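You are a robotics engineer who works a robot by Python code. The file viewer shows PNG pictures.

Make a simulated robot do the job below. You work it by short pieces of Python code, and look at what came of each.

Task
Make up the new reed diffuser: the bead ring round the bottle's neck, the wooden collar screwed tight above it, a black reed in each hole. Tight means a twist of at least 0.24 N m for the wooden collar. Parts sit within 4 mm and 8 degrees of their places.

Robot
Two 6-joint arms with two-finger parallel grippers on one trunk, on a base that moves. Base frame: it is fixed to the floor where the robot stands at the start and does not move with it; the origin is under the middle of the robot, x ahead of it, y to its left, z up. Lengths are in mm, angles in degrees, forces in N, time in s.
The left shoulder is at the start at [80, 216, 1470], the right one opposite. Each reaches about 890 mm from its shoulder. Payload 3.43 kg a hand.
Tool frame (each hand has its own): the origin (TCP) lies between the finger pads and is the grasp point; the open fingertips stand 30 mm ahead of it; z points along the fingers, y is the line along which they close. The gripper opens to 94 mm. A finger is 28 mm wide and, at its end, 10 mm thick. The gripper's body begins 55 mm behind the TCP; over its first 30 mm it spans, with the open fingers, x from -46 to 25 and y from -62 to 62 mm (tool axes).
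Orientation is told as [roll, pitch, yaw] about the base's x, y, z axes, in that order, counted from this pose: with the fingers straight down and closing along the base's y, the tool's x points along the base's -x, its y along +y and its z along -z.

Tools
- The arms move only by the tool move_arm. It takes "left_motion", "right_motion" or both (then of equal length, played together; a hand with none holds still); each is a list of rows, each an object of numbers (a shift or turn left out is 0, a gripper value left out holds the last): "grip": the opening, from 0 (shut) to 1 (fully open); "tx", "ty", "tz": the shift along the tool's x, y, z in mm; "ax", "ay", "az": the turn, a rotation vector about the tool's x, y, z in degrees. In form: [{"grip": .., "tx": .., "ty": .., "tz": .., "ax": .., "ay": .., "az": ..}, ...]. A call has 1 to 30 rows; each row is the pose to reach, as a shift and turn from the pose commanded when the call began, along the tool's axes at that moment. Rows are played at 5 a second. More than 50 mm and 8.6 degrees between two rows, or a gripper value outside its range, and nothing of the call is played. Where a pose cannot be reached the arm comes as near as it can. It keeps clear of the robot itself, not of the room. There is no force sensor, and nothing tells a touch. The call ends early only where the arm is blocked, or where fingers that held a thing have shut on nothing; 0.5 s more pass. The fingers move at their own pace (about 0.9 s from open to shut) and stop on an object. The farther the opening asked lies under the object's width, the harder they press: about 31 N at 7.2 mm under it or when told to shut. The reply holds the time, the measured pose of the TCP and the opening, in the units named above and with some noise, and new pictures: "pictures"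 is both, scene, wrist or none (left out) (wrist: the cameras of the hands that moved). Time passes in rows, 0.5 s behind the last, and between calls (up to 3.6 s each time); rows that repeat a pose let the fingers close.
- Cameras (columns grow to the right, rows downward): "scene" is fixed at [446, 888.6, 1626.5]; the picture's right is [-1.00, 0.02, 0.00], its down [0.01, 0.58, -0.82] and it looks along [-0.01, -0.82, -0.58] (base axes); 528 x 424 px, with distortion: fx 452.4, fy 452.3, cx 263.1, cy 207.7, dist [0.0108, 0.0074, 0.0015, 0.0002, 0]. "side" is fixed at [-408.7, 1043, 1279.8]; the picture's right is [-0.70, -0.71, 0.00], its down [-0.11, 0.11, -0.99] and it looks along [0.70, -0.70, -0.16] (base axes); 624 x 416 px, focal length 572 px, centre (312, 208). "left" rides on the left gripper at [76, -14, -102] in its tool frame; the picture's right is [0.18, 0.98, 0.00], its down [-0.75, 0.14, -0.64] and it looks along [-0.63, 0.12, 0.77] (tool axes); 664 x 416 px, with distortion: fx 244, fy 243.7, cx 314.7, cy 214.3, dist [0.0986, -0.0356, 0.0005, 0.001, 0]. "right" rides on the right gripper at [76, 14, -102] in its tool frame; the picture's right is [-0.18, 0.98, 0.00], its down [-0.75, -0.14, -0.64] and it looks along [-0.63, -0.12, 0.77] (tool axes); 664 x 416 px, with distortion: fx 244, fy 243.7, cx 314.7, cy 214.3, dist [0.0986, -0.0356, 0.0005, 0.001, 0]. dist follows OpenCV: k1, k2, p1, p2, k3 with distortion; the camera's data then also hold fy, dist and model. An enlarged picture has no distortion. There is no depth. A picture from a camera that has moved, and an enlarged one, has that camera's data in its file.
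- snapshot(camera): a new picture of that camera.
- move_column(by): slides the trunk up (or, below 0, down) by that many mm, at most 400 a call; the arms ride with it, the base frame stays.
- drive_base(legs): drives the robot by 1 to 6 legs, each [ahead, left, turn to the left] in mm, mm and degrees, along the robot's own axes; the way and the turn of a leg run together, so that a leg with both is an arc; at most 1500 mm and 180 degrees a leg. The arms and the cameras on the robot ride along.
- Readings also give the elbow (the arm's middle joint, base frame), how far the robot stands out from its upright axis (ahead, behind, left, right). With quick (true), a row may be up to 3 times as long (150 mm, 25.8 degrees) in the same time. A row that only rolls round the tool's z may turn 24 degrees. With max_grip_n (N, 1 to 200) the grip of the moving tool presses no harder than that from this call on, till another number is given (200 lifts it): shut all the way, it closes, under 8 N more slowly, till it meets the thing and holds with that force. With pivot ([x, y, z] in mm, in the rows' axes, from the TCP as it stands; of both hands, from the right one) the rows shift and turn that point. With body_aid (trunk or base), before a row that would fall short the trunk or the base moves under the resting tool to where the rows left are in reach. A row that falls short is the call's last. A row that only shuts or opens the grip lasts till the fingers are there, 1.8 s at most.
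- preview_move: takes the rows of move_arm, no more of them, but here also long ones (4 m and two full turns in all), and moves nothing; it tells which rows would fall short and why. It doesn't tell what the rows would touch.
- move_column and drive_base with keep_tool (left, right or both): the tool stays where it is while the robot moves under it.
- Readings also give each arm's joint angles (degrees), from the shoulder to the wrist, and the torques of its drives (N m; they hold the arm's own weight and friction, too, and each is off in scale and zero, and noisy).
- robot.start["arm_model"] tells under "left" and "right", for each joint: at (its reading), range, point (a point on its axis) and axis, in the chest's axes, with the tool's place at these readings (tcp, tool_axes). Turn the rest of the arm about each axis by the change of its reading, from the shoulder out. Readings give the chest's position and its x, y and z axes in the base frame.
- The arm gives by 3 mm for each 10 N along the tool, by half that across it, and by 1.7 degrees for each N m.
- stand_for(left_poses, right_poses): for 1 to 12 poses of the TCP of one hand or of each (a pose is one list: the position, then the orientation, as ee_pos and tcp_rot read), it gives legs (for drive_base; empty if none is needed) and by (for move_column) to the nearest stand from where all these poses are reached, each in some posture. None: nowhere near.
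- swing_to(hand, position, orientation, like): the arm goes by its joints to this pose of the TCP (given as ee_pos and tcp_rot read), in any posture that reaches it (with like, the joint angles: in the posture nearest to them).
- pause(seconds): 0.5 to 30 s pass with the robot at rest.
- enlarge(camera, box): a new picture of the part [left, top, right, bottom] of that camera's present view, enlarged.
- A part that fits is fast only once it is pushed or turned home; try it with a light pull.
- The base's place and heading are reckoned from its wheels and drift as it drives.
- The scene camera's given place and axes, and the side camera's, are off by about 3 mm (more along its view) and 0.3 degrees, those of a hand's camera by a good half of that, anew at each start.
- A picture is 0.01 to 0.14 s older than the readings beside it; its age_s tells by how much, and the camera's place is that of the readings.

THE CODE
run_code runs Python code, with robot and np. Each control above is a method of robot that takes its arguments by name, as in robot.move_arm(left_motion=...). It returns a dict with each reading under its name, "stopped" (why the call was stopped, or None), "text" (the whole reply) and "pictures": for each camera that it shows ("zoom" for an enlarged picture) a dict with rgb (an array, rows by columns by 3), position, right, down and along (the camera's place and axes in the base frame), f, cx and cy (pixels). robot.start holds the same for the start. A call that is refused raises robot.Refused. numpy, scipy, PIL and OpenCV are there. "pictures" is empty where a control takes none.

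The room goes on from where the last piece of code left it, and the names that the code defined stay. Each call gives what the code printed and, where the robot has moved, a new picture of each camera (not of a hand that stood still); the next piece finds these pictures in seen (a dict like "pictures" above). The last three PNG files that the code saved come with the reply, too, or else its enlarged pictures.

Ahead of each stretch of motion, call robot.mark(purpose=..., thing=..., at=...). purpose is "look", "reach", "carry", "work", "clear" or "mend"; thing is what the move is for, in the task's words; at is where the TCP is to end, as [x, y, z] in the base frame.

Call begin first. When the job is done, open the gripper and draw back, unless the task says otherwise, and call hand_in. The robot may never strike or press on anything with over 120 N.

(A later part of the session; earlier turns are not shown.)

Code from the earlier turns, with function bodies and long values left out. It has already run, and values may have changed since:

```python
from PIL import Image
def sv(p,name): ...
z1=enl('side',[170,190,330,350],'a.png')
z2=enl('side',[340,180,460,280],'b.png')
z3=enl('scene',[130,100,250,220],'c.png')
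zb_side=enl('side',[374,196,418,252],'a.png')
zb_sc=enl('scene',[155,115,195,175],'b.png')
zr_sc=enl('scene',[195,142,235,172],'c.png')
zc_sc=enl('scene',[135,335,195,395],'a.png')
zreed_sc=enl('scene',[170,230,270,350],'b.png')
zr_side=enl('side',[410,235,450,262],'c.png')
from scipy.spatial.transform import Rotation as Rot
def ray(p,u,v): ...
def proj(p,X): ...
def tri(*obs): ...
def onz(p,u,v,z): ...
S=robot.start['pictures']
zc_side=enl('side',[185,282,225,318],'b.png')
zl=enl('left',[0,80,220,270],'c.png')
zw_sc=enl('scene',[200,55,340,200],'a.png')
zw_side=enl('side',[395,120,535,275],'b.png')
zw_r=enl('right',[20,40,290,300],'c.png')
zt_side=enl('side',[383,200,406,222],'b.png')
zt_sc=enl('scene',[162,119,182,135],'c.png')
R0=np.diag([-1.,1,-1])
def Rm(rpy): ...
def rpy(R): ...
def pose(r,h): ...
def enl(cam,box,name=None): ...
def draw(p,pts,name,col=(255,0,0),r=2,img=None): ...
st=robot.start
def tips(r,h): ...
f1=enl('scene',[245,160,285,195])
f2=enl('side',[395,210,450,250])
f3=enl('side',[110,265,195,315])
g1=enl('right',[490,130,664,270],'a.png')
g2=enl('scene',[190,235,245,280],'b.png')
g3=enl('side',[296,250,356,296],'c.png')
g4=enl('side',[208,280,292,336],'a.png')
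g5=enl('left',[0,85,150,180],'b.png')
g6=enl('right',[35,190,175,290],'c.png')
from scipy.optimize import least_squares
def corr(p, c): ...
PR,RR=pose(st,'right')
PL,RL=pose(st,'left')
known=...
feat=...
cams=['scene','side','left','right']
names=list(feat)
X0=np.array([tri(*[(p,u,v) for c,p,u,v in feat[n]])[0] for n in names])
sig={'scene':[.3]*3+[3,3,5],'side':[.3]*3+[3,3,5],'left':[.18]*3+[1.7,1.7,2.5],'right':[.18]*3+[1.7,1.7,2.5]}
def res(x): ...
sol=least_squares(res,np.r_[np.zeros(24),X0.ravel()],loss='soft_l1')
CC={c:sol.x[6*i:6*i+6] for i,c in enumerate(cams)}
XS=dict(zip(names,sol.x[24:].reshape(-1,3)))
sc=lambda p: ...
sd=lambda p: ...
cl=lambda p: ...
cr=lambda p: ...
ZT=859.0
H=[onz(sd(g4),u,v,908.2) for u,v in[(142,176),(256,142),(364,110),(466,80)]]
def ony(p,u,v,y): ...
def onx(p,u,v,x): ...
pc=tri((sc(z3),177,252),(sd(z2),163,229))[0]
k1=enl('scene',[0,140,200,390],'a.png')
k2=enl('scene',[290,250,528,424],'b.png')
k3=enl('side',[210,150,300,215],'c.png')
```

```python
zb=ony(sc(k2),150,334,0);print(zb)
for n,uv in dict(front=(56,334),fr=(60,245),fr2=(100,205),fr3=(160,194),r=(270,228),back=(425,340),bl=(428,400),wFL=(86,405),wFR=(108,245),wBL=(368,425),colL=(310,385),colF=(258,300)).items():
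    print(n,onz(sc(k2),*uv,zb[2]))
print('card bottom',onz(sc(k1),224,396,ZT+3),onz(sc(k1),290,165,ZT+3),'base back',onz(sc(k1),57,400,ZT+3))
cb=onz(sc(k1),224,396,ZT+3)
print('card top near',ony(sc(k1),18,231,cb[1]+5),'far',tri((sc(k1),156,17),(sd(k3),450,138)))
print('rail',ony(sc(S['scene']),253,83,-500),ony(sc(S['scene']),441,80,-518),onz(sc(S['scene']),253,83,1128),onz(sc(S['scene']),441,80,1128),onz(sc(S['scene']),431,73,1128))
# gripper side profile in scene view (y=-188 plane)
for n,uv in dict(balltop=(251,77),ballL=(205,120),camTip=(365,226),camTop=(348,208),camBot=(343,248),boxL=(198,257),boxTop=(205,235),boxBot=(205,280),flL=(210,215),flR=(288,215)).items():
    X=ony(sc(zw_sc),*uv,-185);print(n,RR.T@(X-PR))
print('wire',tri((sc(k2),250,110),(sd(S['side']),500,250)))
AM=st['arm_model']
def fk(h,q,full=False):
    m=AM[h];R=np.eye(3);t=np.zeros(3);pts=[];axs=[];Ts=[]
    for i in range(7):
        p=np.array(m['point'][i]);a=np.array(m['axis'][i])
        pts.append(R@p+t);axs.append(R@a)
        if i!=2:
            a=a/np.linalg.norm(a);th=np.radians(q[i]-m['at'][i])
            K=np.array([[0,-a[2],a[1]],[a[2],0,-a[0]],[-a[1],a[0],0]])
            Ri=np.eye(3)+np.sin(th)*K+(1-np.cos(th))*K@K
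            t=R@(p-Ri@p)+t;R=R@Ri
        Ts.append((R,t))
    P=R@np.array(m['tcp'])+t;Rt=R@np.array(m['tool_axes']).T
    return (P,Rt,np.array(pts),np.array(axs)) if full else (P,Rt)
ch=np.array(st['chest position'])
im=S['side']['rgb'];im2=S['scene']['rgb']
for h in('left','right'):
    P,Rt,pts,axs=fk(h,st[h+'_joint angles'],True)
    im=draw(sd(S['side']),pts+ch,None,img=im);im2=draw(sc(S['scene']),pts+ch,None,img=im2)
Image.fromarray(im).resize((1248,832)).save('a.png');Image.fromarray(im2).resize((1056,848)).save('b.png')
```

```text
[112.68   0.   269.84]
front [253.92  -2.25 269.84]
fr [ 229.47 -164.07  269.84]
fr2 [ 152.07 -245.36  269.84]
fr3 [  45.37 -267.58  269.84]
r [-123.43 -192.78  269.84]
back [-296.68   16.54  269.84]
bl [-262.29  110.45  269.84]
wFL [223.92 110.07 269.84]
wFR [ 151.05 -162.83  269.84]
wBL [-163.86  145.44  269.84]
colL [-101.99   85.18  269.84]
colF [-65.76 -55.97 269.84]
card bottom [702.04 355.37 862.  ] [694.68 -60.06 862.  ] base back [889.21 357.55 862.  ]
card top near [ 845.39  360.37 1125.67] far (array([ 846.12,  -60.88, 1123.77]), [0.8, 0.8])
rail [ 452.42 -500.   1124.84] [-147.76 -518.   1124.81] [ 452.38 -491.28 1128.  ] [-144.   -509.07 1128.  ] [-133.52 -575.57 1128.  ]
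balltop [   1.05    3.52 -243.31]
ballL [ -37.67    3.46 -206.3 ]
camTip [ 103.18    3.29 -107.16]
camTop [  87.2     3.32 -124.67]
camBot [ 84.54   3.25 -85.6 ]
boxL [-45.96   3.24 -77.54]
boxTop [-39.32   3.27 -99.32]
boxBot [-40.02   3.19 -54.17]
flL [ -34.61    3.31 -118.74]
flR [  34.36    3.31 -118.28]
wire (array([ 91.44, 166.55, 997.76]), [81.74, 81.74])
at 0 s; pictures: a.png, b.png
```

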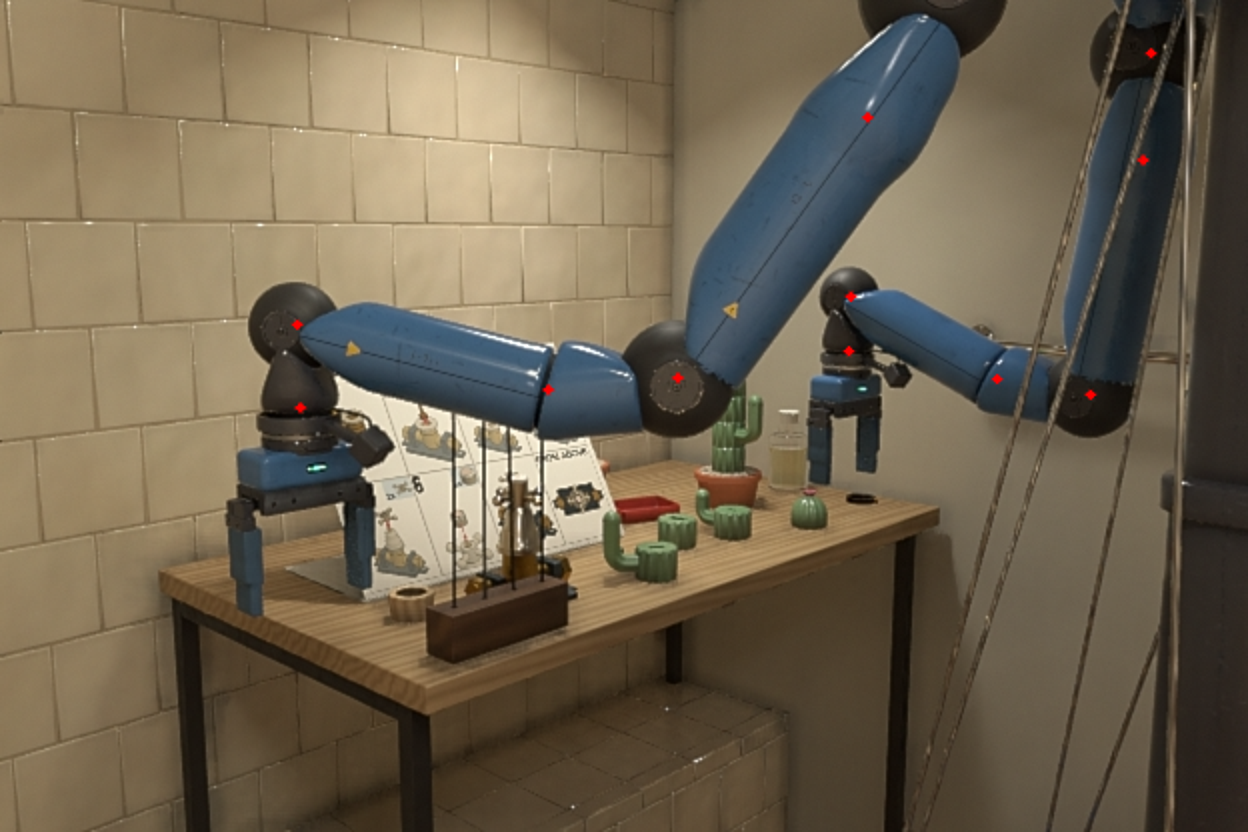

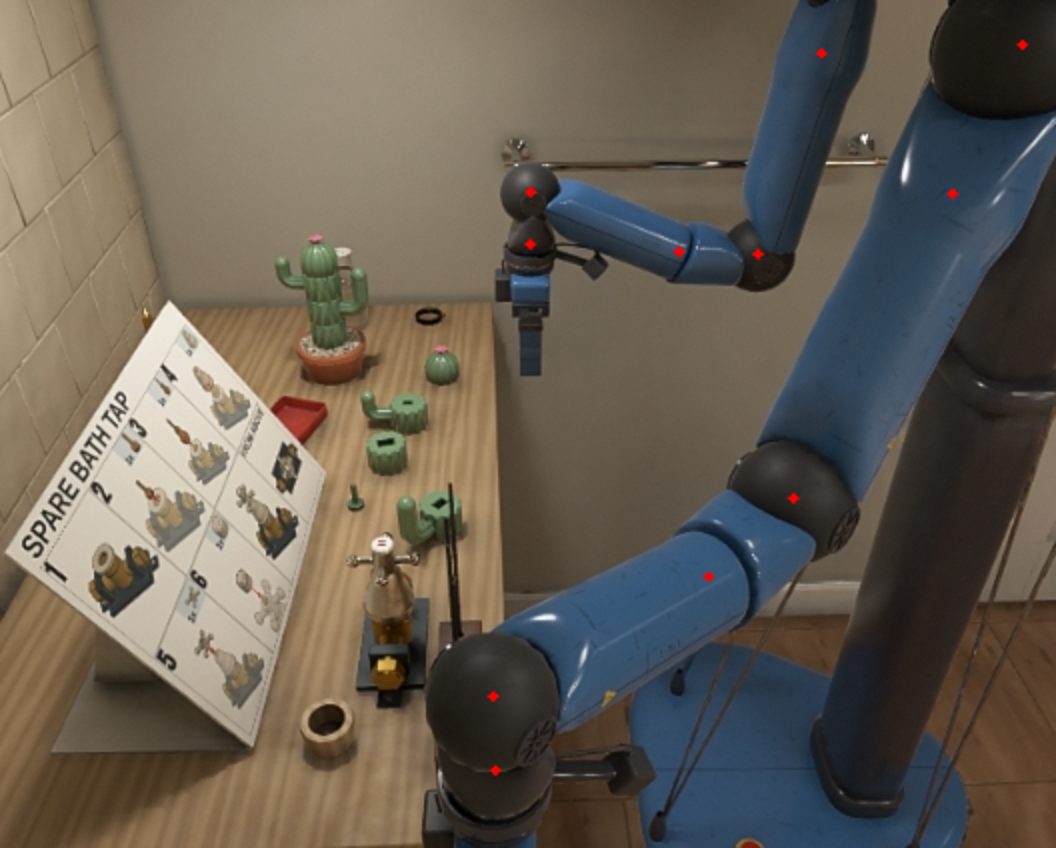

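```python
print('table edge',onz(sc(S['scene']),246.5,151,ZT),onz(sc(S['scene']),252,315,ZT),onz(cl(S['left']),201,72,ZT),onz(sc(z3),0,190,ZT))
def Rz(a): a=np.radians(a);c,s=np.cos(a),np.sin(a);return np.array([[c,-s,0],[s,c,0],[0,0,1.]])
def Ry(a): a=np.radians(a);c,s=np.cos(a),np.sin(a);return np.array([[c,0,s],[0,1.,0],[-s,0,c]])
def Rx(a): a=np.radians(a);c,s=np.cos(a),np.sin(a);return np.array([[1.,0,0],[0,c,-s],[0,s,c]])
SG={'left':1,'right':-1}
LIM=np.array(AM['left']['range'])
def fk2(h,q,stand):
    bx,by,th,cz=stand;s=SG[h];B=Rz(th);Sh=np.array([bx,by,cz])+B@[80.3,s*215.8,0]
    R1=B@Rz(s*q[0]);E=Sh+R1@Ry(-q[1])@[37.1,0,-362.4];R4=R1@Ry(-q[1]-q[3])
    F=E+R4@[-37,0,-101.6];W=E+R4@[-37,0,-317.5];R=R4@Rz(s*q[4])@Ry(-q[5])@Rz(s*q[6])@R0
    return dict(S=Sh,E=E,F=F,W=W,P=W+205*R[:,2],R=R)
def ik(h,P,R,stand,like=None):
    bx,by,th,cz=stand;s=SG[h];B=Rz(th);Sh=np.array([bx,by,cz])+B@[80.3,s*215.8,0]
    W=B.T@(np.array(P)-205*R[:,2]-Sh);r=np.hypot(W[0],W[1]);z=W[2];q1=np.degrees(np.arctan2(W[1],W[0]))
    L1=np.hypot(37.1,362.4);L2=np.hypot(37,317.5);a1=np.degrees(np.arctan2(37.1,362.4));a2=np.degrees(np.arctan2(37,317.5))
    D=np.hypot(r,z);c=(D*D-L1*L1-L2*L2)/(2*L1*L2)
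    if abs(c)>1: return None
    e=np.degrees(np.arccos(c));q4=e+a1+a2
    q2=np.degrees(np.arctan2(r,-z))-np.degrees(np.arctan2(L2*np.sin(np.radians(e)),L1+L2*c))-a1
    M=(B@Rz(q1)@Ry(-q2-q4)).T@R@R0
    b=np.degrees(np.arccos(np.clip(M[2,2],-1,1)));a=np.degrees(np.arctan2(M[1,2],M[0,2]));g=np.degrees(np.arctan2(M[2,1],-M[2,0]))
    wr=lambda x:(x+180)%360-180
    sols=[np.array([s*q1,q2,0,q4,s*a,-b,s*g]),np.array([s*q1,q2,0,q4,s*wr(a+180),b,s*wr(g+180)])]
    if like is None: return sols[0]
    return min(sols,key=lambda q:np.abs(q-like).sum())
def margin(q):
    if q is None: return -99
    m=np.minimum(q-LIM[:,0],LIM[:,1]-q);m[2]=99;m[3]=min(q[3]-18,147-q[3]);return m.min()
def seg(a,b,n): return a+np.linspace(0,1,n)[:,None]*(np.array(b)-a)
def handpts(h,w):
    s=SG[h];L=[]
    for z in(-160,-120): L.append((0,0,z,36))
    for y in(-42,-21,0,21,42):
        for x in(-5,5):
            for z in (-75,-83): L.append((x,y,z,21))
    for y in(-12,12):
        for z in(-68,-88): L.append((-33,y,z,15))
    L+=[(83,-s*15,-106,25),(55,-s*10,-118,15)]
    for sy in(-1,1):
        for x in(-9,0,9):
            for z in(25,15,5): L.append((x,sy*(w/2+5),z,5.5))
        for x in (-6,6):
            for z in(-8,-22,-36,-50): L.append((x,sy*(w/2+8),z,10))
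    return np.array(L,float)
def spheres(h,q,stand,w=94):
    k=fk2(h,q,stand);hp=handpts(h,w)
    C=np.vstack([k['S']+[0,0,100],k['S'],seg(k['S'],k['E'],10)[1:],seg(k['E'],k['F'],4)[1:],seg(k['F'],k['W'],9)[1:],k['P']+hp[:,:3]@k['R'].T])
    r=np.r_[88,65,[52]*9,[46]*3,[42]*8,hp[:,3]]
    return C,r
def dcap(C,a,b,r):
    a=np.array(a,float);b=np.array(b,float);t=np.clip((C-a)@(b-a)/((b-a)@(b-a)),0,1);return np.linalg.norm(C-a-t[:,None]*(b-a),axis=1)-r
def dbox(C,lo,hi):
    d=np.maximum(np.array(lo)-C,C-np.array(hi));return np.linalg.norm(np.maximum(d,0),axis=1)+np.minimum(d.max(1),0)
def dcyl(C,c,r,z0,z1):
    d=np.stack([np.hypot(C[:,0]-c[0],C[:,1]-c[1])-r,np.maximum(z0-C[:,2],C[:,2]-z1)],1);return np.linalg.norm(np.maximum(d,0),axis=1)+np.minimum(d.max(1),0)
OB={
'table':lambda C:dbox(C,[458,-545,825],[1060,460,ZT]),
'wall':lambda C:C[:,1]-(-560+0.026*(C[:,0]-433)),
'rail':lambda C:np.minimum(dcap(C,[452,-491,1128],[-144,-509,1128],10),dcap(C,[434,-491,1128],[434,-560,1128],14)),
'cactus':lambda C:np.minimum(np.minimum(dcap(C,[724,-316,900],[724,-316,1062],29),dcap(C,[669,-313,970],[669,-313,1030],13)),dcap(C,[779,-318,1000],[779,-318,1050],13)),
'pot':lambda C:dcyl(C,[723,-316],54,ZT,917),
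'smallc':lambda C:dcyl(C,[555,-301],27,ZT,914),
'parts':lambda C:dbox(C,[505,-200,ZT],[680,110,950]),
'tap':lambda C:np.minimum(dcyl(C,[575,230],40,ZT,1010),dbox(C,[538,150,ZT],[612,312,925])),
'block':lambda C:dbox(C,[474,241,ZT],[523,402,908]),
'card':lambda C:dbox((C-[698,0,ZT])@Ry(29),[-3,-62,0],[5,361,305]),
'bottle':lambda C:np.minimum(dcyl(C,[723,-472],33,ZT,958),dcyl(C,[723,-472],17,ZT,993)),
}
for i in range(4): OB['reed%d'%i]=(lambda C,i=i:dcap(C,H[i],H[i]+[0,0,198],5))
OFF=np.zeros(3)
def clear(h,q,stand,w=94,skip=()):
    C,r=spheres(h,q,stand,w);C=C-OFF
    return sorted([(round(float((f(C)-r).min()),1),n,int((f(C)-r).argmin())) for n,f in OB.items() if n not in skip])
def armarm(ql,qr,stand,wl=94,wr=94):
    A,ra=spheres('left',ql,stand,wl);B,rb=spheres('right',qr,stand,wr)
    return (np.linalg.norm(A[:,None]-B[None],axis=2)-ra[:,None]-rb[None]).min()
def RT(az,pitch=90,roll=0):
    # fingers point toward azimuth az, 'pitch' below the horizon; camera beneath/behind
    return Rz(az)@Ry(-(90-pitch))@R0@Rz(roll)
s0=(0.3,-0.6,0,1470)
for h in SG: print(ik(h,*pose(st,h),s0),st[h+'_joint angles'])
COL=XS['collar'];BT=XS['btop'];RING=XS['ring']
for cz in(1440,1470,1480,1488):
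    q=ik('left',[626,345,896],RT(90),(0,0,0,cz));print(cz,q,clear('left',q,(0,0,0,cz),70,('table',))[:3] if q is not None else '')
# where may the left shoulder be for the collar pick?
for cz in (1400,1450,1500):
  print(cz)
  for sx in(150,200,250,300,350,400):
    row=[]
    for sy in range(-150,700,50):
        stand=(sx-80.3,sy-215.8,0,cz);q=ik('left',[626,345,896],RT(-90),stand)
        row.append('   .' if q is None else '%4d'%min(c[0] for c in clear('left',q,stand,70) if 'reed' in c[1]))
    print(sx,''.join(row))
```

```text
table edge [ 478.72 -546.51  859.  ] [456.71 212.46 859.  ] [440.24 462.34 859.  ] [ 940.92 -533.12  859.  ]
[  43.03   26.95    0.     76.87    0.08 -103.89  -42.91] [42.9, 26.9, 0.0, 77.2, 0.0, -104.1, -42.9]
[  -4.69    0.      0.    114.33    0.11 -114.32    4.74] [-4.7, 0.0, 0.0, 114.4, 0.0, -114.4, 4.6]
1440 [ 13.32  37.44   0.    45.85   0.   -83.29  76.68] [(-29.6, 'reed2', 16), (-17.9, 'reed1', 16), (7.1, 'reed3', 16)]
1470 [ 13.32  40.48   0.    34.61   0.   -75.09  76.68] [(-14.3, 'reed2', 16), (-7.5, 'reed1', 16), (8.3, 'tap', 48)]
1480 [ 13.32  42.37   0.    29.05   0.   -71.42  76.68] [(-6.5, 'reed2', 16), (-1.8, 'reed1', 17), (8.3, 'tap', 48)]
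1488 [ 13.32  44.88   0.    22.48   0.   -67.36  76.68] [(2.4, 'reed2', 16), (4.4, 'reed1', 17), (8.3, 'tap', 48)]
1400
150    .   .   . -33 -34 -28 -39 -41 -28 -37 -40 -27 -39 -41 -29 -17  -7
200    .   . -19 -28 -36 -33 -34 -44 -31 -37 -41 -27 -40 -36 -23 -11   0
250    .  -4 -12 -21 -32 -39 -28 -41 -34 -35 -41 -28 -41 -30 -17  -4   7
300   11   4  -2 -11 -23 -37 -38 -34 -38 -33 -41 -31 -38 -23  -8   4  15
350   21  15   7   0 -11 -26 -41 -30 -41 -30 -40 -34 -33 -15   1  14  25
400   32  26  19  12   2 -11 -28 -42 -37 -28 -40 -39 -25  -3  13  26  35
1450
150    .   .   .   5 -24 -27 -39 -41 -28 -36 -38 -26 -39 -41 -29 -17  -3
200    .   .  -3 -25 -35 -31 -34 -45 -31 -35 -38 -27 -42 -37 -23 -11   0
250    .   8 -11 -20 -30 -35 -27 -42 -35 -34 -39 -29 -45 -31 -16  -3   7
300    .   5  -3 -11 -22 -33 -34 -35 -40 -32 -39 -32 -41 -24  -8   4  16
350   24  14   7  -1 -10 -23 -36 -27 -46 -29 -38 -36 -35 -15   1  15  25
400   32  26  19  11   1  -9 -25 -36 -38 -28 -37 -42 -25  -3  14  26  35
1500
150    .   .   .   .   .  -8 -22 -29 -24 -31 -33 -24 -31 -28 -16   0   .
200    .   .   .   4 -16 -23 -31 -41 -31 -34 -38 -27 -41 -35 -21  -7   6
250    .   .   9 -11 -25 -33 -27 -42 -35 -33 -38 -29 -46 -31 -16  -3   8
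300    .  25   2 -10 -21 -32 -32 -35 -39 -31 -37 -32 -42 -24  -8   5  16
350    .  20   9   0 -11 -22 -34 -27 -45 -28 -37 -36 -35 -15   1  15  24
400   41  28  20  11   1 -10 -24 -34 -38 -28 -37 -42 -25  -3  14  26  35
at 0 s; pictures: none, as the robot has not moved
```

```python
def onvert(p,u,v,c):
    # on the vertical plane through c that faces the camera: lateral offset, z
    o,d=ray(p,u,v);n=np.r_[np.array(c[:2])-o[:2],0];n/=np.linalg.norm(n)
    X=o+d*((np.r_[c[:2],0]-o)@n)/(d@n);return np.array([(X[:2]-c[:2])@[n[1],-n[0]],X[2]])
for n,uv in dict(flL=(234,124),flR=(402,125),flLb=(234,133),neckL=(233,220),neckR=(398,220),neckbL=(231,303),neckbR=(396,308),shL=(172,303),shL2=(153,322),plug=(248,210)).items(): print(n,onvert(sd(zt_side),*uv,BT))
for n,uv in dict(bodyL=(225,260),bodyLb=(222,358),bodyRb=(371,358),liq=(228,208)).items(): print(n,onvert(sd(zb_side),*uv,BT))
for n,uv in dict(cInL=(226,170),cInR=(413,156),cTopL=(188,174),cTopR=(451,154),cWL=(184,190),cWR=(457,176),cBotL=(205,311)).items(): print(n,onvert(sd(zc_side),*uv,COL))
for n,uv in dict(rL=(203,198),rR=(434,207),rinL=(229,203),rinR=(407,209),rchL=(222,199),rLb=(203,241),bead=(456,238)).items(): print(n,onvert(sd(zr_side),*uv,RING))
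def boost(p,name,g=0.5,box=None,k=1):
    im=p['rgb']
    if box: im=im[box[1]:box[3],box[0]:box[2]]
    im=(255*(im/255.)**g).astype(np.uint8)
    Image.fromarray(im).resize((im.shape[1]*k,im.shape[0]*k),Image.BICUBIC).save(name)
m1=enl('scene',[144,344,184,386]);boost(m1,'a.png',.5,k=2)
m2=enl('left',[70,192,150,252]);boost(m2,'b.png',.5)
```

```text
flL [-17.26 992.08]
flR [ 17.16 992.82]
flLb [-17.21 990.2 ]
neckL [-16.94 971.92]
neckR [ 16.91 972.9 ]
neckbL [-16.9  954.43]
neckbR [ 17.03 954.4 ]
shL [-29.06 954.06]
shL2 [-32.89 949.93]
plug [-13.91 974.11]
bodyL [-32.72 906.19]
bodyLb [-32.95 861.06]
bodyRb [ 33.48 863.56]
liq [-31.96 930.02]
cInL [-17.79 885.48]
cInR [ 17.67 886.31]
cTopL [-24.96 885.08]
cTopR [ 24.92 886.31]
cWL [-25.8  881.93]
cWR [ 25.97 881.84]
cBotL [-22.49 857.53]
rL [-23.35 868.73]
rR [ 23.62 869.31]
rinL [-18.01 867.95]
rinR [ 18.18 868.6 ]
rchL [-19.47 868.73]
rLb [-23.03 859.58]
bead [ 28.32 862.99]
at 0 s; pictures: a.png, b.png
```

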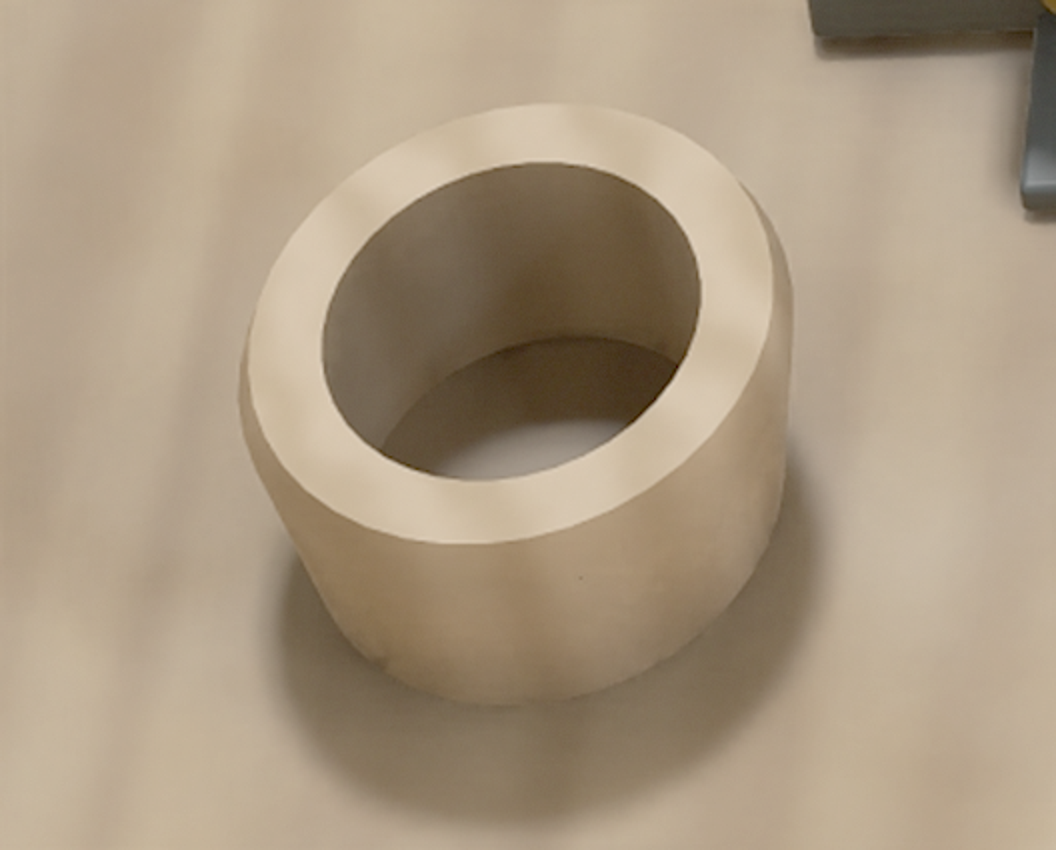

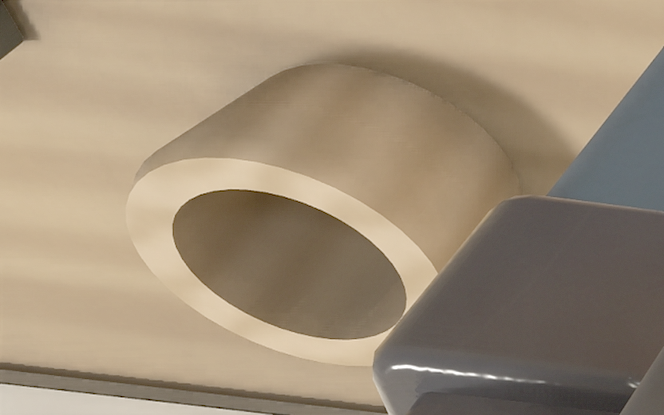

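```python
def ev(h,P,R,stand,w,skip=(),no7=True):
    q=ik(h,P,R,stand)
    if q is None: return -99,-99,None,''
    q2=q.copy()
    if no7:q2[6]=0
    c=clear(h,q,stand,w,skip)[0]
    return margin(q2),c[0],q,c[1]
def holdpose(az,pitch,z,back):
    R=RT(az,pitch);return np.array([BT[0],BT[1],z])-back*R[:,2],R
def tasks(stand):
    T={}
    T['ringhover']=ev('right',[723,-472,1045],RT(0),stand,47,('bottle',))
    T['ringdown']=ev('right',[723,-472,988],RT(0),stand,60,('bottle',))
    T['hold']=ev('right',*holdpose(-20,35,905,12),stand,80,('bottle','table'))
    T['collar']=ev('left',[626,345,900],RT(180),stand,70,('table','tap','card'))
    T['collarup']=ev('left',[626,345,1070],RT(180),stand,52,('table','tap','card'))
    T['screwhi']=ev('left',[723,-472,1055],RT(0),stand,52,('bottle',))
    T['screwlo']=ev('left',[723,-472,1005],RT(0),stand,52,('bottle',))
    return T
out=[]
for th in(-30,-35,-40,-45,-50):
  for bx in range(140,300,20):
    for by in range(-240,-60,20):
      for cz in(1410,1440,1470,1500):
        T=tasks((bx,by,th,cz))
        jm=min(t[0] for t in T.values())
        out.append((min(jm*3,min(t[1]+(10 if t[3]=='wall' else 0) for t in T.values())),jm,(bx,by,th,cz)))
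out.sort(reverse=True)
for o in out[:15]: print(o)
for k,v in tasks(out[0][2]).items(): print(k,v)
```

```text
(np.float64(10.332298999046245), np.float64(3.444099666348748), (200, -220, -40, 1500))
(np.float64(10.247953784257163), np.float64(3.4159845947523877), (180, -220, -35, 1500))
(8.8, np.float64(3.802950144814602), (160, -220, -30, 1500))
(7.3, np.float64(2.448310154049736), (200, -220, -35, 1500))
(np.float64(6.5880914300475695), np.float64(2.196030476682523), (160, -200, -30, 1500))
(np.float64(5.315994102929281), np.float64(1.7719980343097603), (180, -200, -35, 1500))
(np.float64(5.2035880752394235), np.float64(1.7345293584131412), (200, -200, -40, 1500))
(4.8, np.float64(2.6958538917670722), (180, -220, -30, 1500))
(np.float64(4.532238117616544), np.float64(1.5107460392055145), (220, -220, -40, 1500))
(np.float64(3.4652184134608888), np.float64(1.155072804486963), (180, -200, -30, 1500))
(3.4, np.float64(1.5902985857270835), (220, -220, -35, 1500))
(3.3, np.float64(2.596270957681398), (200, -240, -40, 1500))
(np.float64(2.817656646056548), np.float64(0.9392188820188494), (220, -200, -40, 1500))
(np.float64(2.5931040947048274), np.float64(0.8643680315682758), (200, -200, -35, 1500))
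(np.float64(2.2711784905825425), np.float64(0.7570594968608475), (160, -180, -30, 1500))
ringhover (np.float64(21.86747973001968), 17.3, array([-36.66,  44.92,   0.  ,  48.21,  -0.  , -93.13,  -3.34]), 'wall')
ringdown (np.float64(13.010246766726542), 17.3, array([-36.66,  48.46,   0.  ,  31.01,  -0.  , -79.47,  -3.34]), 'wall')
hold (np.float64(35.82717804203395), 14.2, array([-43.38,  17.58,   0.  ,  53.83, -46.92, -26.43,  57.69]), 'rail')
collar (np.float64(3.577373535479424), 30.1, array([103.42,  27.  ,   0.  ,  53.48,   0.  , -80.49, 116.58]), 'reed3')
collarup (np.float64(3.444099666348748), 80.4, array([ 103.42,   26.66,    0.  ,   84.9 ,    0.  , -111.56,  116.58]), 'reed1')
screwhi (np.float64(4.234251728934041), 17.3, array([  -8.57,   23.36,    0.  ,   87.4 ,    0.  , -110.77,   48.57]), 'wall')
screwlo (np.float64(12.549100632024704), 17.3, array([  -8.57,   21.93,    0.  ,   80.52,    0.  , -102.45,   48.57]), 'wall')
at 0 s; pictures: none, as the robot has not moved
```

```python
from scipy.optimize import differential_evolution
def score(x,ringhand,tilt=0,verbose=False):
    stand=tuple(x[:4]);T={}
    if ringhand=='right':
        T['ringhover']=ev('right',[723,-472,1040],RT(0),stand,47,('bottle','wall'))
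        T['ringdown']=ev('right',[723,-472,988],RT(0),stand,60,('bottle','wall'))
    else:
        T['ringpick']=ev('left',[589,-486,891],RT(0),stand,60,('table','wall'))
    T['hold']=ev('right',*holdpose(x[4],x[5],905,12),stand,80,('bottle','table','wall'))
    T['collar']=ev('left',[626+18*np.sin(np.radians(tilt)),345,900],RT(180,90-tilt),stand,70,('table','tap','card'))
    T['screwhi']=ev('left',[723,-472,1050],RT(0),stand,52,('bottle','wall'))
    T['screwlo']=ev('left',[723,-472,1005],RT(0),stand,52,('bottle','wall'))
    if verbose:
        for k,v in T.items(): print('  ',k,v)
    return -min(min(t[0] for t in T.values())*5,min(t[1] for t in T.values()))
for rh,tilt in(('right',0),('left',0),('right',10)):
    o=differential_evolution(score,[(80,300),(-260,-60),(-55,-15),(1400,1500),(-32,-10),(25,45)],args=(rh,tilt),maxiter=40,popsize=10,seed=0,polish=False)
    print(rh,tilt,o.x,o.fun);score(o.x,rh,tilt,True)
rl1=enl('scene',[243,60,293,100],'a.png');rl2=enl('side',[480,150,540,190],'b.png')
```

```text
right 0 [ 295.56 -128.63  -33.23 1499.64  -13.79   33.26] -35.0
   ringhover (np.float64(7.1080594271363395), 43.0, array([ -19.28,   23.68,    0.  ,   84.21,   -0.  , -107.89,  -13.95]), 'rail')
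   ringdown (np.float64(15.91904938376561), 36.4, array([-19.28,  22.63,   0.  ,  76.45,  -0.  , -99.08, -13.95]), 'rail')
   hold (np.float64(62.06797831861143), 39.8, array([-19.16,  -3.93,   0.  ,  80.16,   0.7 , -19.49,  -0.81]), 'pot')
   collar (np.float64(7.04997380500339), 35.0, array([ 99.95,   1.9 ,   0.  ,  88.7 ,   0.  , -90.6 , 113.28]), 'reed3')
   screwhi (np.float64(10.266703323005999), 80.3, array([ -30.01,   31.5 ,    0.  ,   73.23,    0.  , -104.73,   63.24]), 'cactus')
   screwlo (np.float64(17.930944574103393), 65.5, array([-30.01,  30.88,   0.  ,  66.19,   0.  , -97.07,  63.24]), 'cactus')
left 0 [ 299.82 -158.68  -31.26 1498.52  -16.86   36.68] -38.1
   ringpick (np.float64(33.26299838054737), 53.0, array([-45.74,  22.61,   0.  ,  59.12,   0.  , -81.74,  77.  ]), 'bottle')
   hold (np.float64(59.931194420118686), 38.6, array([-24.26,  -6.07,   0.  ,  84.56, -17.8 , -26.69,  21.94]), 'pot')
   collar (np.float64(7.700405467399904), 38.1, array([ 99.3 ,   5.48,   0.  ,  84.64,   0.  , -90.12, 111.96]), 'reed3')
   screwhi (np.float64(7.659683231886049), 80.3, array([ -30.73,   27.92,    0.  ,   79.42,    0.  , -107.34,   62.  ]), 'cactus')
   screwlo (np.float64(15.190040110350964), 65.5, array([-30.73,  26.97,   0.  ,  72.84,   0.  , -99.81,  62.  ]), 'cactus')
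right 10 [ 253.75  -70.47  -41.91 1490.78  -10.08   43.85] -42.1
   ringhover (np.float64(17.56926396402514), 75.8, array([-23.22,  40.79,   0.  ,  56.64,  -0.  , -97.43, -18.69]), 'cactus')
   ringdown (np.float64(27.471249246693617), 64.1, array([-23.22,  41.77,   0.  ,  45.47,  -0.  , -87.24, -18.69]), 'cactus')
   hold (np.float64(47.52781479652836), 42.1, array([-20.08,  14.17,   0.  ,  65.53,  14.81, -35.06, -20.4 ]), 'pot')
   collar (np.float64(8.96249597226965), 42.1, array([ 98.04,   2.55,   0.  ,  88.98,  -8.35, -97.07, 123.24]), 'reed3')
   screwhi (np.float64(13.953111474439979), 80.3, array([ -20.54,   38.55,    0.  ,   62.5 ,    0.  , -101.05,   62.44]), 'cactus')
   screwlo (np.float64(21.97255672871681), 65.5, array([-20.54,  38.48,   0.  ,  54.54,   0.  , -93.03,  62.44]), 'cactus')
at 0 s; pictures: a.png, b.png
```

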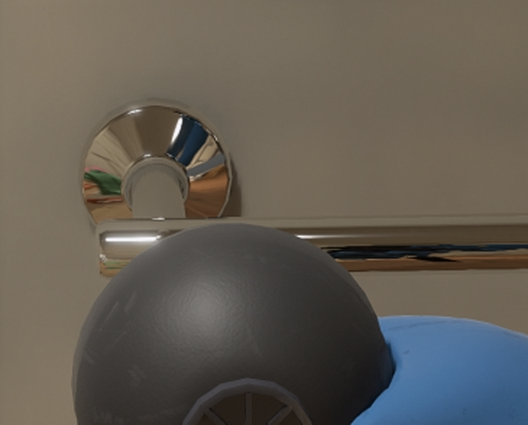

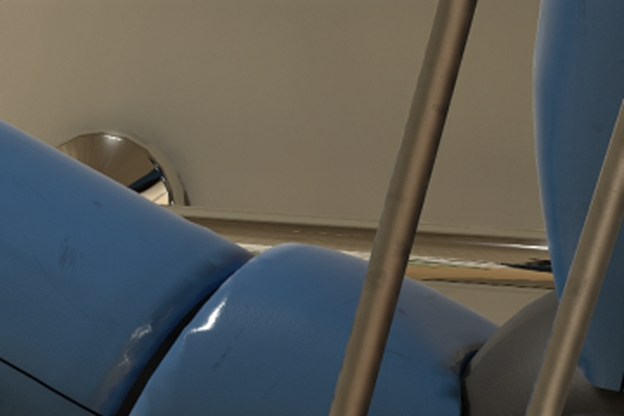

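```python
def plane(p,a,b):
    o,d1=ray(p,*a);_,d2=ray(p,*b);n=np.cross(d1,d2);n/=np.linalg.norm(n);return n,n@o
def line_at(p1,p2,z):
    return np.linalg.solve(np.array([p1[0],p2[0],[0,0,1]]),[p1[1],p2[1],z])
pa=[plane(sd(S['side']),(456,416),(565,0)),plane(sd(S['side']),(461,416),(597,0))]
pb=[plane(sc(k2),(93,383),(171,182)),plane(sc(k2),(95,383),(250,110))]
for i in range(2): print([line_at(pa[i],pb[i],z) for z in(300,825,1100,1500)])
def reedscore(stand,az,pitch,az2,verbose=False):
    T={}
    for i in range(4):
        sk=['reed%d'%j for j in range(i,4)]
        R=RT(az,pitch);G=np.r_[H[i][:2],1085]
        T['pick%d'%i]=ev('left',G-12*R[:,2],R,stand,24,sk,False)
        T['pre%d'%i]=ev('left',G-55*R[:,2],R,stand,24,sk,False)
        T['up%d'%i]=ev('left',G-12*R[:,2]+[0,0,60],R,stand,4,sk,False)
    R=RT(az2,pitch)
    for z in(1235,1130):
        T['ins%d'%z]=ev('left',np.array([723,-472,z])-12*R[:,2],R,stand,4,(),False)
    if verbose:
        for k,v in T.items(): print('  ',k,v)
    return round(min(t[0] for t in T.values()),1),min(t[1] for t in T.values())
for stand in[(280,-150,-30,1500),(280,-150,-15,1500)]:
  print(stand)
  for pitch in(0,15,30,45):
    print(pitch,[(az,)+tuple(map(float,reedscore(stand,az,pitch,-60))) for az in(20,40,60,75,90,110,130)])
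```

```text
[array([215.51,  96.94, 300.  ]), array([126.58,  56.47, 825.  ]), array([  80.  ,   35.28, 1100.  ]), array([  12.24,    4.44, 1500.  ])]
[array([221.51, 109.47, 300.  ]), array([ 91.74,  97.48, 825.  ]), array([  23.77,   91.2 , 1100.  ]), array([ -75.1 ,   82.06, 1500.  ])]
(280, -150, -30, 1500)
0 [(20, -61.8, 10.3), (40, -70.9, 7.8), (60, -67.6, 10.5), (75, -73.0, 14.9), (90, 0.0, -2.7), (110, 13.9, -33.0), (130, 2.3, -33.0)]
15 [(20, -60.1, 10.3), (40, -68.2, 6.6), (60, -73.0, 8.6), (75, -56.8, 13.1), (90, -0.5, 11.1), (110, 11.3, 0.4), (130, 3.3, 0.4)]
30 [(20, -54.8, 10.3), (40, -60.0, 6.2), (60, -57.6, 7.8), (75, -30.0, 12.2), (90, -1.8, 18.0), (110, 2.9, 12.0), (130, 4.2, 6.7)]
45 [(20, -45.6, 10.5), (40, -46.5, 6.3), (60, -37.5, 8.0), (75, -15.4, 12.4), (90, -6.1, 18.1), (110, -2.5, 12.2), (130, 3.2, 6.9)]
(280, -150, -15, 1500)
0 [(20, -47.2, 10.3), (40, -61.0, 7.8), (60, -56.0, 10.5), (75, -10.1, 14.9), (90, 3.3, -2.7), (110, -1.4, -33.0), (130, -9.4, -33.0)]
15 [(20, -45.1, 10.3), (40, -57.2, 6.6), (60, -67.4, 8.6), (75, 5.5, 13.1), (90, 8.3, 11.1), (110, 0.7, 0.4), (130, -8.8, 0.4)]
30 [(20, -38.1, 10.3), (40, -45.0, 6.2), (60, -38.7, 7.8), (75, -2.7, 12.2), (90, -0.6, 18.0), (110, 4.1, 12.0), (130, -8.1, 6.7)]
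45 [(20, -25.8, 10.5), (40, -24.6, 6.3), (60, -8.4, 8.0), (75, -8.6, 12.4), (90, -6.7, 18.1), (110, -1.7, 12.2), (130, -7.9, 6.9)]
at 0 s; pictures: none, as the robot has not moved
```

```python
print('mount',tri((sc(rl1),155,180),(sd(rl2),118,213)))
n1=enl('side',[392,165,462,245])
pts=[PR+RR@[x,y,z] for x in(-25,25) for y in(-62,62) for z in(-55,-100)]
draw(sd(n1),pts,'a.png')
n2=enl('side',[105,195,205,280])
pts=[PL+RL@[x,y,z] for x in(-25,25) for y in(-62,62) for z in(-55,-100)]
draw(sd(n2),pts,'b.png')
# room corner
pl1=plane(sd(S['side']),(337,10),(335.5,140));pl2=plane(sc(S['scene']),(45,0),(78,140))
print('corner',[line_at(pl1,pl2,z) for z in(900,1100,1300)])
for cz in(1455,1440,1420):
  for camaz in(180,55):
    q=ik('right',[589,-486,891.5],RT(camaz+180),(0,0,0,cz));print(cz,camaz,q,clear('right',q,(0,0,0,cz),64)[:4])
```

```text
mount (array([ 436.46, -567.22, 1122.16]), [1.51, 1.51])
corner [array([1066.27, -549.71,  900.  ]), array([1057.12, -539.9 , 1100.  ]), array([1047.97, -530.09, 1300.  ])]
1455 180 [ 27.98  45.46   0.    27.04  -0.   -72.5  -27.98] [(2.0, 'table', 50), (6.8, 'wall', 24), (18.0, 'rail', 16), (53.0, 'bottle', 46)]
1455 55 [ 27.98  45.46   0.    27.04  -0.   -72.5   97.02] [(2.0, 'table', 50), (18.0, 'rail', 16), (19.9, 'wall', 40), (41.8, 'bottle', 48)]
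1440 180 [ 27.98  42.76   0.    35.17  -0.   -77.92 -27.98] [(2.0, 'table', 50), (6.8, 'wall', 24), (18.0, 'rail', 16), (53.0, 'bottle', 46)]
1440 55 [ 27.98  42.76   0.    35.17  -0.   -77.92  97.02] [(2.0, 'table', 50), (18.0, 'rail', 16), (19.9, 'wall', 40), (41.8, 'bottle', 48)]
1420 180 [ 27.98  40.81   0.    42.56  -0.   -83.37 -27.98] [(2.0, 'table', 50), (6.8, 'wall', 24), (20.2, 'rail', 16), (53.0, 'bottle', 46)]
1420 55 [ 27.98  40.81   0.    42.56  -0.   -83.37  97.02] [(2.0, 'table', 50), (19.9, 'wall', 40), (20.2, 'rail', 16), (41.8, 'bottle', 48)]
at 0 s; pictures: a.png, b.png
```

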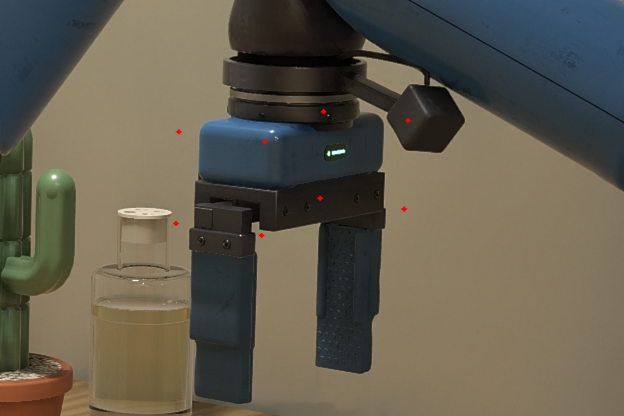

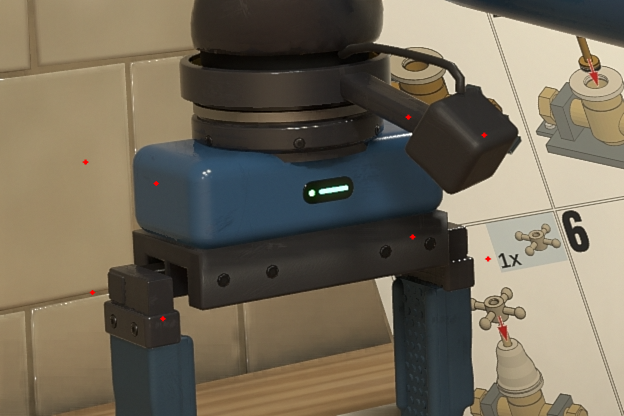

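```python
def handpts(h,w):
    s=SG[h];L=[]
    for z in(-160,-125): L.append((0,0,z,36))
    for y in(-41,-28,-14,0,14,28,41):
        for x in(-14,0,14):
            for z in (-72,-85,-98): L.append((x,y,z,11))
    for y in(-18,-6,6,18):
        for z in(-61,-76,-92): L.append((-39,y,z,9))
    L+=[(83,-s*15,-106,25),(55,-s*10,-118,15)]
    for sy in(-1,1):
        for x in(-9,0,9):
            for z in(25,15,5): L.append((x,sy*(w/2+5),z,5.5))
        for x in (-8,0,8):
            for z in(-6,-18,-30,-42,-54,-66): L.append((x,sy*(w/2+7.5),z,8.5))
    return np.array(L,float)
OB['wall']=lambda C:C[:,1]-(-564+0.03*(C[:,0]-433))
OB['rail']=lambda C:np.minimum(dcap(C,[452,-498,1125],[-144,-516,1125],10),dcap(C,[434,-498,1125],[434,-560,1125],14))
def holdpose(az,pitch,z,back):
    R=RT(az,pitch,180);return np.array([BT[0],BT[1],z])-back*R[:,2],R
W=(282,-138,-32,1500)
for az in(-5,-12,-20,-25,-30):
  for pitch in(8,15):
    P,R=holdpose(az,pitch,906,10);q=ik('right',P,R,W,like=np.array([-20,0,0,70,20,30,160]))
    aa=min(armarm(ik('left',[723,-472,1003],RT(a),W),q,W,70,66) for a in range(0,360,15))
    print(az,pitch,q,round(margin(q),1),clear('right',q,W,86)[:4],round(aa,1))
for n,h,P,R,w in[('ringh','right',[723,-472,1040],RT(225),47),('ringd','right',[723,-472,987],RT(225),60),('col','left',[626,345,900],RT(105),68),('scrhi','left',[723,-472,1050],RT(20),52),('scrlo','left',[723,-472,1003],RT(-90),52),('scrlo','left',[723,-472,1003],RT(-205),52)]:
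    q=ik(h,P,R,W);print(n,q,round(margin(q),1),clear(h,q,W,w)[:4])
def drivepath(a,b,n=10):
    th=b[2]-a[2];d=np.array([b[0]-a[0],b[1]-a[1],0.])
    sinc=lambda t:np.sinc(t/360.)
    leg=Rz(-a[2]-th/2)@d/sinc(th)
    return [leg[0],leg[1],th],[tuple(np.array(a[:2])+(Rz(a[2]+th*t/2)@leg*t*sinc(th*t))[:2])+(a[2]+th*t,a[3]+(b[3]-a[3])*t) for t in np.linspace(0,1,n)]
leg,path=drivepath((0,0,0,1500),W);print(leg)
def along(h,P,R,w,path):
    m=99;c=(999,)
    for s in path:
        q=ik(h,P,R,s)
        if q is None: return -99,(-99,)
        m=min(m,margin(q));c=min(c,clear(h,q,s,w)[0])
    return round(float(m),1),c
print('R',along('right',[655,-450,1035],RT(230),47,path),along('right',[655,-450,1035],RT(230),47,[(0,0,0,1445)]))
o=[]
for x in(600,640,680):
 for y in(340,380,420):
  for z in(1080,1120,1160,1200):
   for az in(30,45,60):
    for p in(50,60,70,80):
      m,c=along('left',[x,y,z],RT(az,p),70,path[::3]+[(0,0,0,1445)]);o.append((min(m*4,c[0]),m,c,x,y,z,az,p))
o.sort(reverse=True)
for a in o[:10]:print(a)
```

```text
-5 8 [-13.89   0.78   0.    56.62 150.83 -27.44  24.5 ] 13.2 [(9.3, 'table', 87), (9.5, 'bottle', 109), (26.2, 'wall', 149), (42.5, 'pot', 122)] 27.8
-5 15 [-14.12  -1.56   0.    64.99 131.37 -16.67  44.02] 32.6 [(9.4, 'bottle', 109), (18.7, 'table', 87), (26.1, 'wall', 149), (42.5, 'pot', 122)] 15.2
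-12 8 [ -19.02    0.22    0.     57.27   -2.33   24.52 -178.02] -6.0 [(9.3, 'table', 87), (9.5, 'bottle', 109), (27.2, 'wall', 134), (39.8, 'pot', 111)] 27.8
-12 15 [-19.04  -2.06   0.    65.55 175.37 -11.55   4.28] -11.4 [(9.4, 'bottle', 109), (18.7, 'table', 87), (27.0, 'wall', 134), (39.8, 'pot', 111)] 15.2
-20 8 [-24.91   0.76   0.    56.64  28.78  27.35 155.82] 16.2 [(9.3, 'table', 87), (9.5, 'bottle', 109), (27.1, 'wall', 134), (33.7, 'pot', 113)] 27.7
-20 15 [-24.68  -1.57   0.    65.01  48.15  16.54 136.39] 35.6 [(9.5, 'bottle', 109), (18.7, 'table', 87), (26.8, 'wall', 134), (33.7, 'pot', 113)] 15.2
-25 8 [-28.39   1.73   0.    55.5   43.38  31.72 144.32] 27.7 [(9.3, 'table', 87), (9.5, 'bottle', 109), (19.9, 'smallc', 21), (27.5, 'wall', 134)] 27.8
-25 15 [-28.02  -0.7    0.    64.03  63.43  22.79 124.16] 46.0 [(9.5, 'bottle', 109), (18.7, 'table', 87), (27.2, 'wall', 134), (28.5, 'pot', 114)] 15.4
-30 8 [-31.6    3.17   0.    53.75  54.16  37.11 136.69] 35.3 [(3.4, 'smallc', 21), (9.3, 'table', 87), (9.6, 'bottle', 109), (22.2, 'pot', 115)] 27.8
-30 15 [-31.12   0.61   0.    62.55  72.29  29.56 118.36] 44.6 [(9.5, 'bottle', 109), (18.7, 'table', 87), (21.1, 'smallc', 21), (22.2, 'pot', 115)] 15.2
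ringh [ -19.45   24.67    0.     82.58   -0.   -107.25  122.45] 7.7 [(19.3, 'bottle', 131), (32.8, 'wall', 78), (46.3, 'rail', 11), (88.9, 'cactus', 30)]
ringd [-19.45  23.7    0.    74.54  -0.   -98.24 122.45] 16.8 [(-1.0, 'bottle', 131), (32.8, 'wall', 78), (39.3, 'rail', 12), (77.1, 'cactus', 99)]
col [ 96.75   3.81   0.    86.4    0.   -90.2   40.25] 10.2 [(6.0, 'tap', 149), (10.5, 'table', 101), (27.3, 'card', 107), (30.4, 'reed3', 16)]
scrhi [ -29.41   32.01    0.     72.31    0.   -104.31   81.41] 10.7 [(18.0, 'wall', 99), (29.4, 'bottle', 104), (84.4, 'cactus', 137), (123.1, 'pot', 128)]
scrlo [-29.41  31.44   0.    64.82   0.   -96.26 -28.59] 18.7 [(8.5, 'bottle', 104), (34.3, 'cactus', 99), (34.8, 'wall', 96), (108.4, 'pot', 107)]
scrlo [ -29.41   31.44    0.     64.82    0.    -96.26 -143.59] 18.7 [(8.5, 'bottle', 131), (29.4, 'wall', 84), (73.7, 'cactus', 24), (87.5, 'pot', 101)]
[np.float64(313.1681621769927), np.float64(-55.644780804016534), -32]
R (3.1, (24.5, 'bottle', 134)) (18.3, (24.5, 'bottle', 134))
(61.5, 15.5, (61.5, 'reed3', 14), 680, 340, 1120, 60, 50)
(55.7, 14.6, (55.7, 'reed3', 13), 680, 380, 1160, 60, 50)
(53.6, 13.4, (55.9, 'reed3', 13), 680, 340, 1120, 45, 60)
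(51.6, 14.4, (51.6, 'reed3', 13), 680, 340, 1120, 60, 60)
(50.8, 12.7, (64.1, 'reed3', 13), 680, 380, 1200, 60, 50)
(50.2, 14.6, (50.2, 'reed3', 14), 680, 380, 1120, 60, 50)
(46.4, 11.6, (60.5, 'reed3', 15), 680, 340, 1120, 45, 50)
(46.0, 11.5, (71.5, 'reed3', 13), 680, 340, 1160, 45, 50)
(46.0, 11.5, (67.9, 'reed3', 14), 640, 340, 1120, 60, 60)
(46.0, 11.5, (50.9, 'reed3', 16), 640, 340, 1080, 60, 60)
at 0 s; pictures: none, as the robot has not moved
```

```python
from scipy.interpolate import BSpline
LAST=st
def stand_now(r=None):
    r=r or LAST
    c=r['chest position'];A=np.array(r['chest axes']);th=r['robot x, y, heading'][2]
    b=r['robot x, y, heading']
    return (b[0],b[1],th,c[2]-0.4)
def curve(ctrl,N=300):
    ctrl=np.array(ctrl,float);n=len(ctrl);k=min(2,n-1)
    t=np.r_[[0]*k,np.linspace(0,1,n-k+1),[1]*k]
    return BSpline(t,ctrl,k)(np.linspace(0,1,N))
def dense(ctrl,N=300):
    # ctrl rows: x,y,z,az,pitch,roll,width
    return [(c[:3],RT(*c[3:6]),c[6]) for c in curve(ctrl,N)]
def cost(D,v,wv):
    return np.r_[0,np.cumsum([max(np.linalg.norm(b[0]-a[0])/v,np.degrees(Rot.from_matrix(a[1].T@b[1]).magnitude())/wv,1e-6) for a,b in zip(D[:-1],D[1:])])]
def profile(n,ramp=2.5):
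    t=np.arange(n)+.5;s=np.minimum(1,np.minimum(t,n-t)/ramp);return np.cumsum(s)/s.sum()
def nrows(D,v=44,wv=8):
    c=cost(D,v,wv)[-1];n=1
    while np.diff(np.r_[0,profile(n)]).max()*c>1:n+=1
    return n
def sample(D,n,v=44,wv=8):
    c=cost(D,v,wv);out=[]
    for s in profile(n):
        x=np.interp(s*c[-1],c,np.arange(len(D)));i=min(int(x),len(D)-2);f=x-i;a,b=D[i],D[i+1]
        out.append((a[0]+f*(b[0]-a[0]),a[1]@Rot.from_rotvec(f*Rot.from_matrix(a[1].T@b[1]).as_rotvec()).as_matrix(),a[2]+f*(b[2]-a[2])))
    return out
def torows(Sx,ref):
    P0,Q0=ref;rows=[]
    for P,R,w in Sx:
        t=Q0.T@(P-P0);a=np.degrees(Rot.from_matrix(Q0.T@R).as_rotvec())
        d=dict(tx=t[0],ty=t[1],tz=t[2],ax=a[0],ay=a[1],az=a[2])
        if w>=0:d['grip']=min(1,w/94)
        rows.append({k:round(float(x),3) for k,x in d.items()})
    return rows
def check(h,Sx,stand,q0,w=None,skip=(),show=True):
    q=np.array(q0,float);best={};m=99;mj=0;Q=[]
    for P,R,ww in Sx:
        qn=ik(h,P,R,stand,q)
        if qn is None: print('unreachable',P);continue
        mj=max(mj,np.abs(qn-q).max());q=qn;m=min(m,margin(q));Q.append(q)
        for c,n,i in clear(h,q,stand,ww if w is None else w,skip):
            if c<best.get(n,(999,))[0]:best[n]=(c,i)
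    if show: print(h,len(Sx),'rows; joint margin %.1f step %.0f'%(m,mj),sorted([(v,k) for k,v in best.items()])[:5],'end',q)
    return Q
def show(r):
    global LAST
    LAST=r
    print('t',r['clock'],'stopped',r['stopped'],'stand',np.array(stand_now(r)))
    for h in SG: print(h,np.array(r[h+'_ee_pos']),np.array(r[h+'_tcp_rot']),r[h+'_grip_width'],np.array(r[h+'_joint angles']),np.array(r[h+'_joint torques']))
DR=dense([[*PR,0,90,0,94],[540,-420,990,-95,90,0,72],[588.8,-486.2,965,-127,90,0,64],[588.8,-486.2,935,-127,90,0,64]])
DL=dense([[*PL,0,90,0,94],[520,520,1160,15,75,0,85],[620,400,1190,45,60,0,72],[665,350,1135,55,56,0,68]])
n=max(nrows(DR),nrows(DL));SR=sample(DR,n);SL=sample(DL,n)
check('right',SR,s0,st['right_joint angles']);check('left',SL,s0,st['left_joint angles']);check('left',SL,(0,0,0,1440),st['left_joint angles'])
print(robot.preview_move(left_motion=torows(SL,(PL,RL)),right_motion=torows(SR,(PR,RR)))['text'])
print(robot.preview_move(right_motion=torows(SR+[(SR[-1][0]-[0,0,44],SR[-1][1],64)],(PR,RR)))['text'])
```

```text
right 19 rows; joint margin 0.7 step 9 [((22.4, 96), 'wall'), ((28.7, 128), 'parts'), ((28.9, 17), 'rail'), ((45.5, 101), 'table'), ((46.2, 134), 'smallc')] end [ 27.96  41.12   0.    40.78  -0.   -81.9   99.04]
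left 19 rows; joint margin 1.8 step 6 [((76.8, 122), 'reed0'), ((80.5, 14), 'reed3'), ((91.1, 14), 'reed2'), ((99.1, 99), 'reed1'), ((107.9, 101), 'card')] end [  4.51  32.24   0.    86.79 -25.67 -95.23  42.64]
left 19 rows; joint margin -2.6 step 6 [((65.3, 13), 'reed3'), ((76.8, 122), 'reed0'), ((76.9, 13), 'reed2'), ((94.1, 13), 'reed1'), ((107.9, 101), 'card')] end [  4.44  34.3    0.    89.01 -25.94 -99.11  40.82]
every row is in reach
right hand would fall short: row 20 (row 20: the arm is stretched; short by 4.0 mm and 0.0 degrees; the last pose is in reach with the trunk moved by -150.0 mm; with body_aid the robot looks for a place from which the rows are in reach)
at 0 s; pictures: scene, side
```

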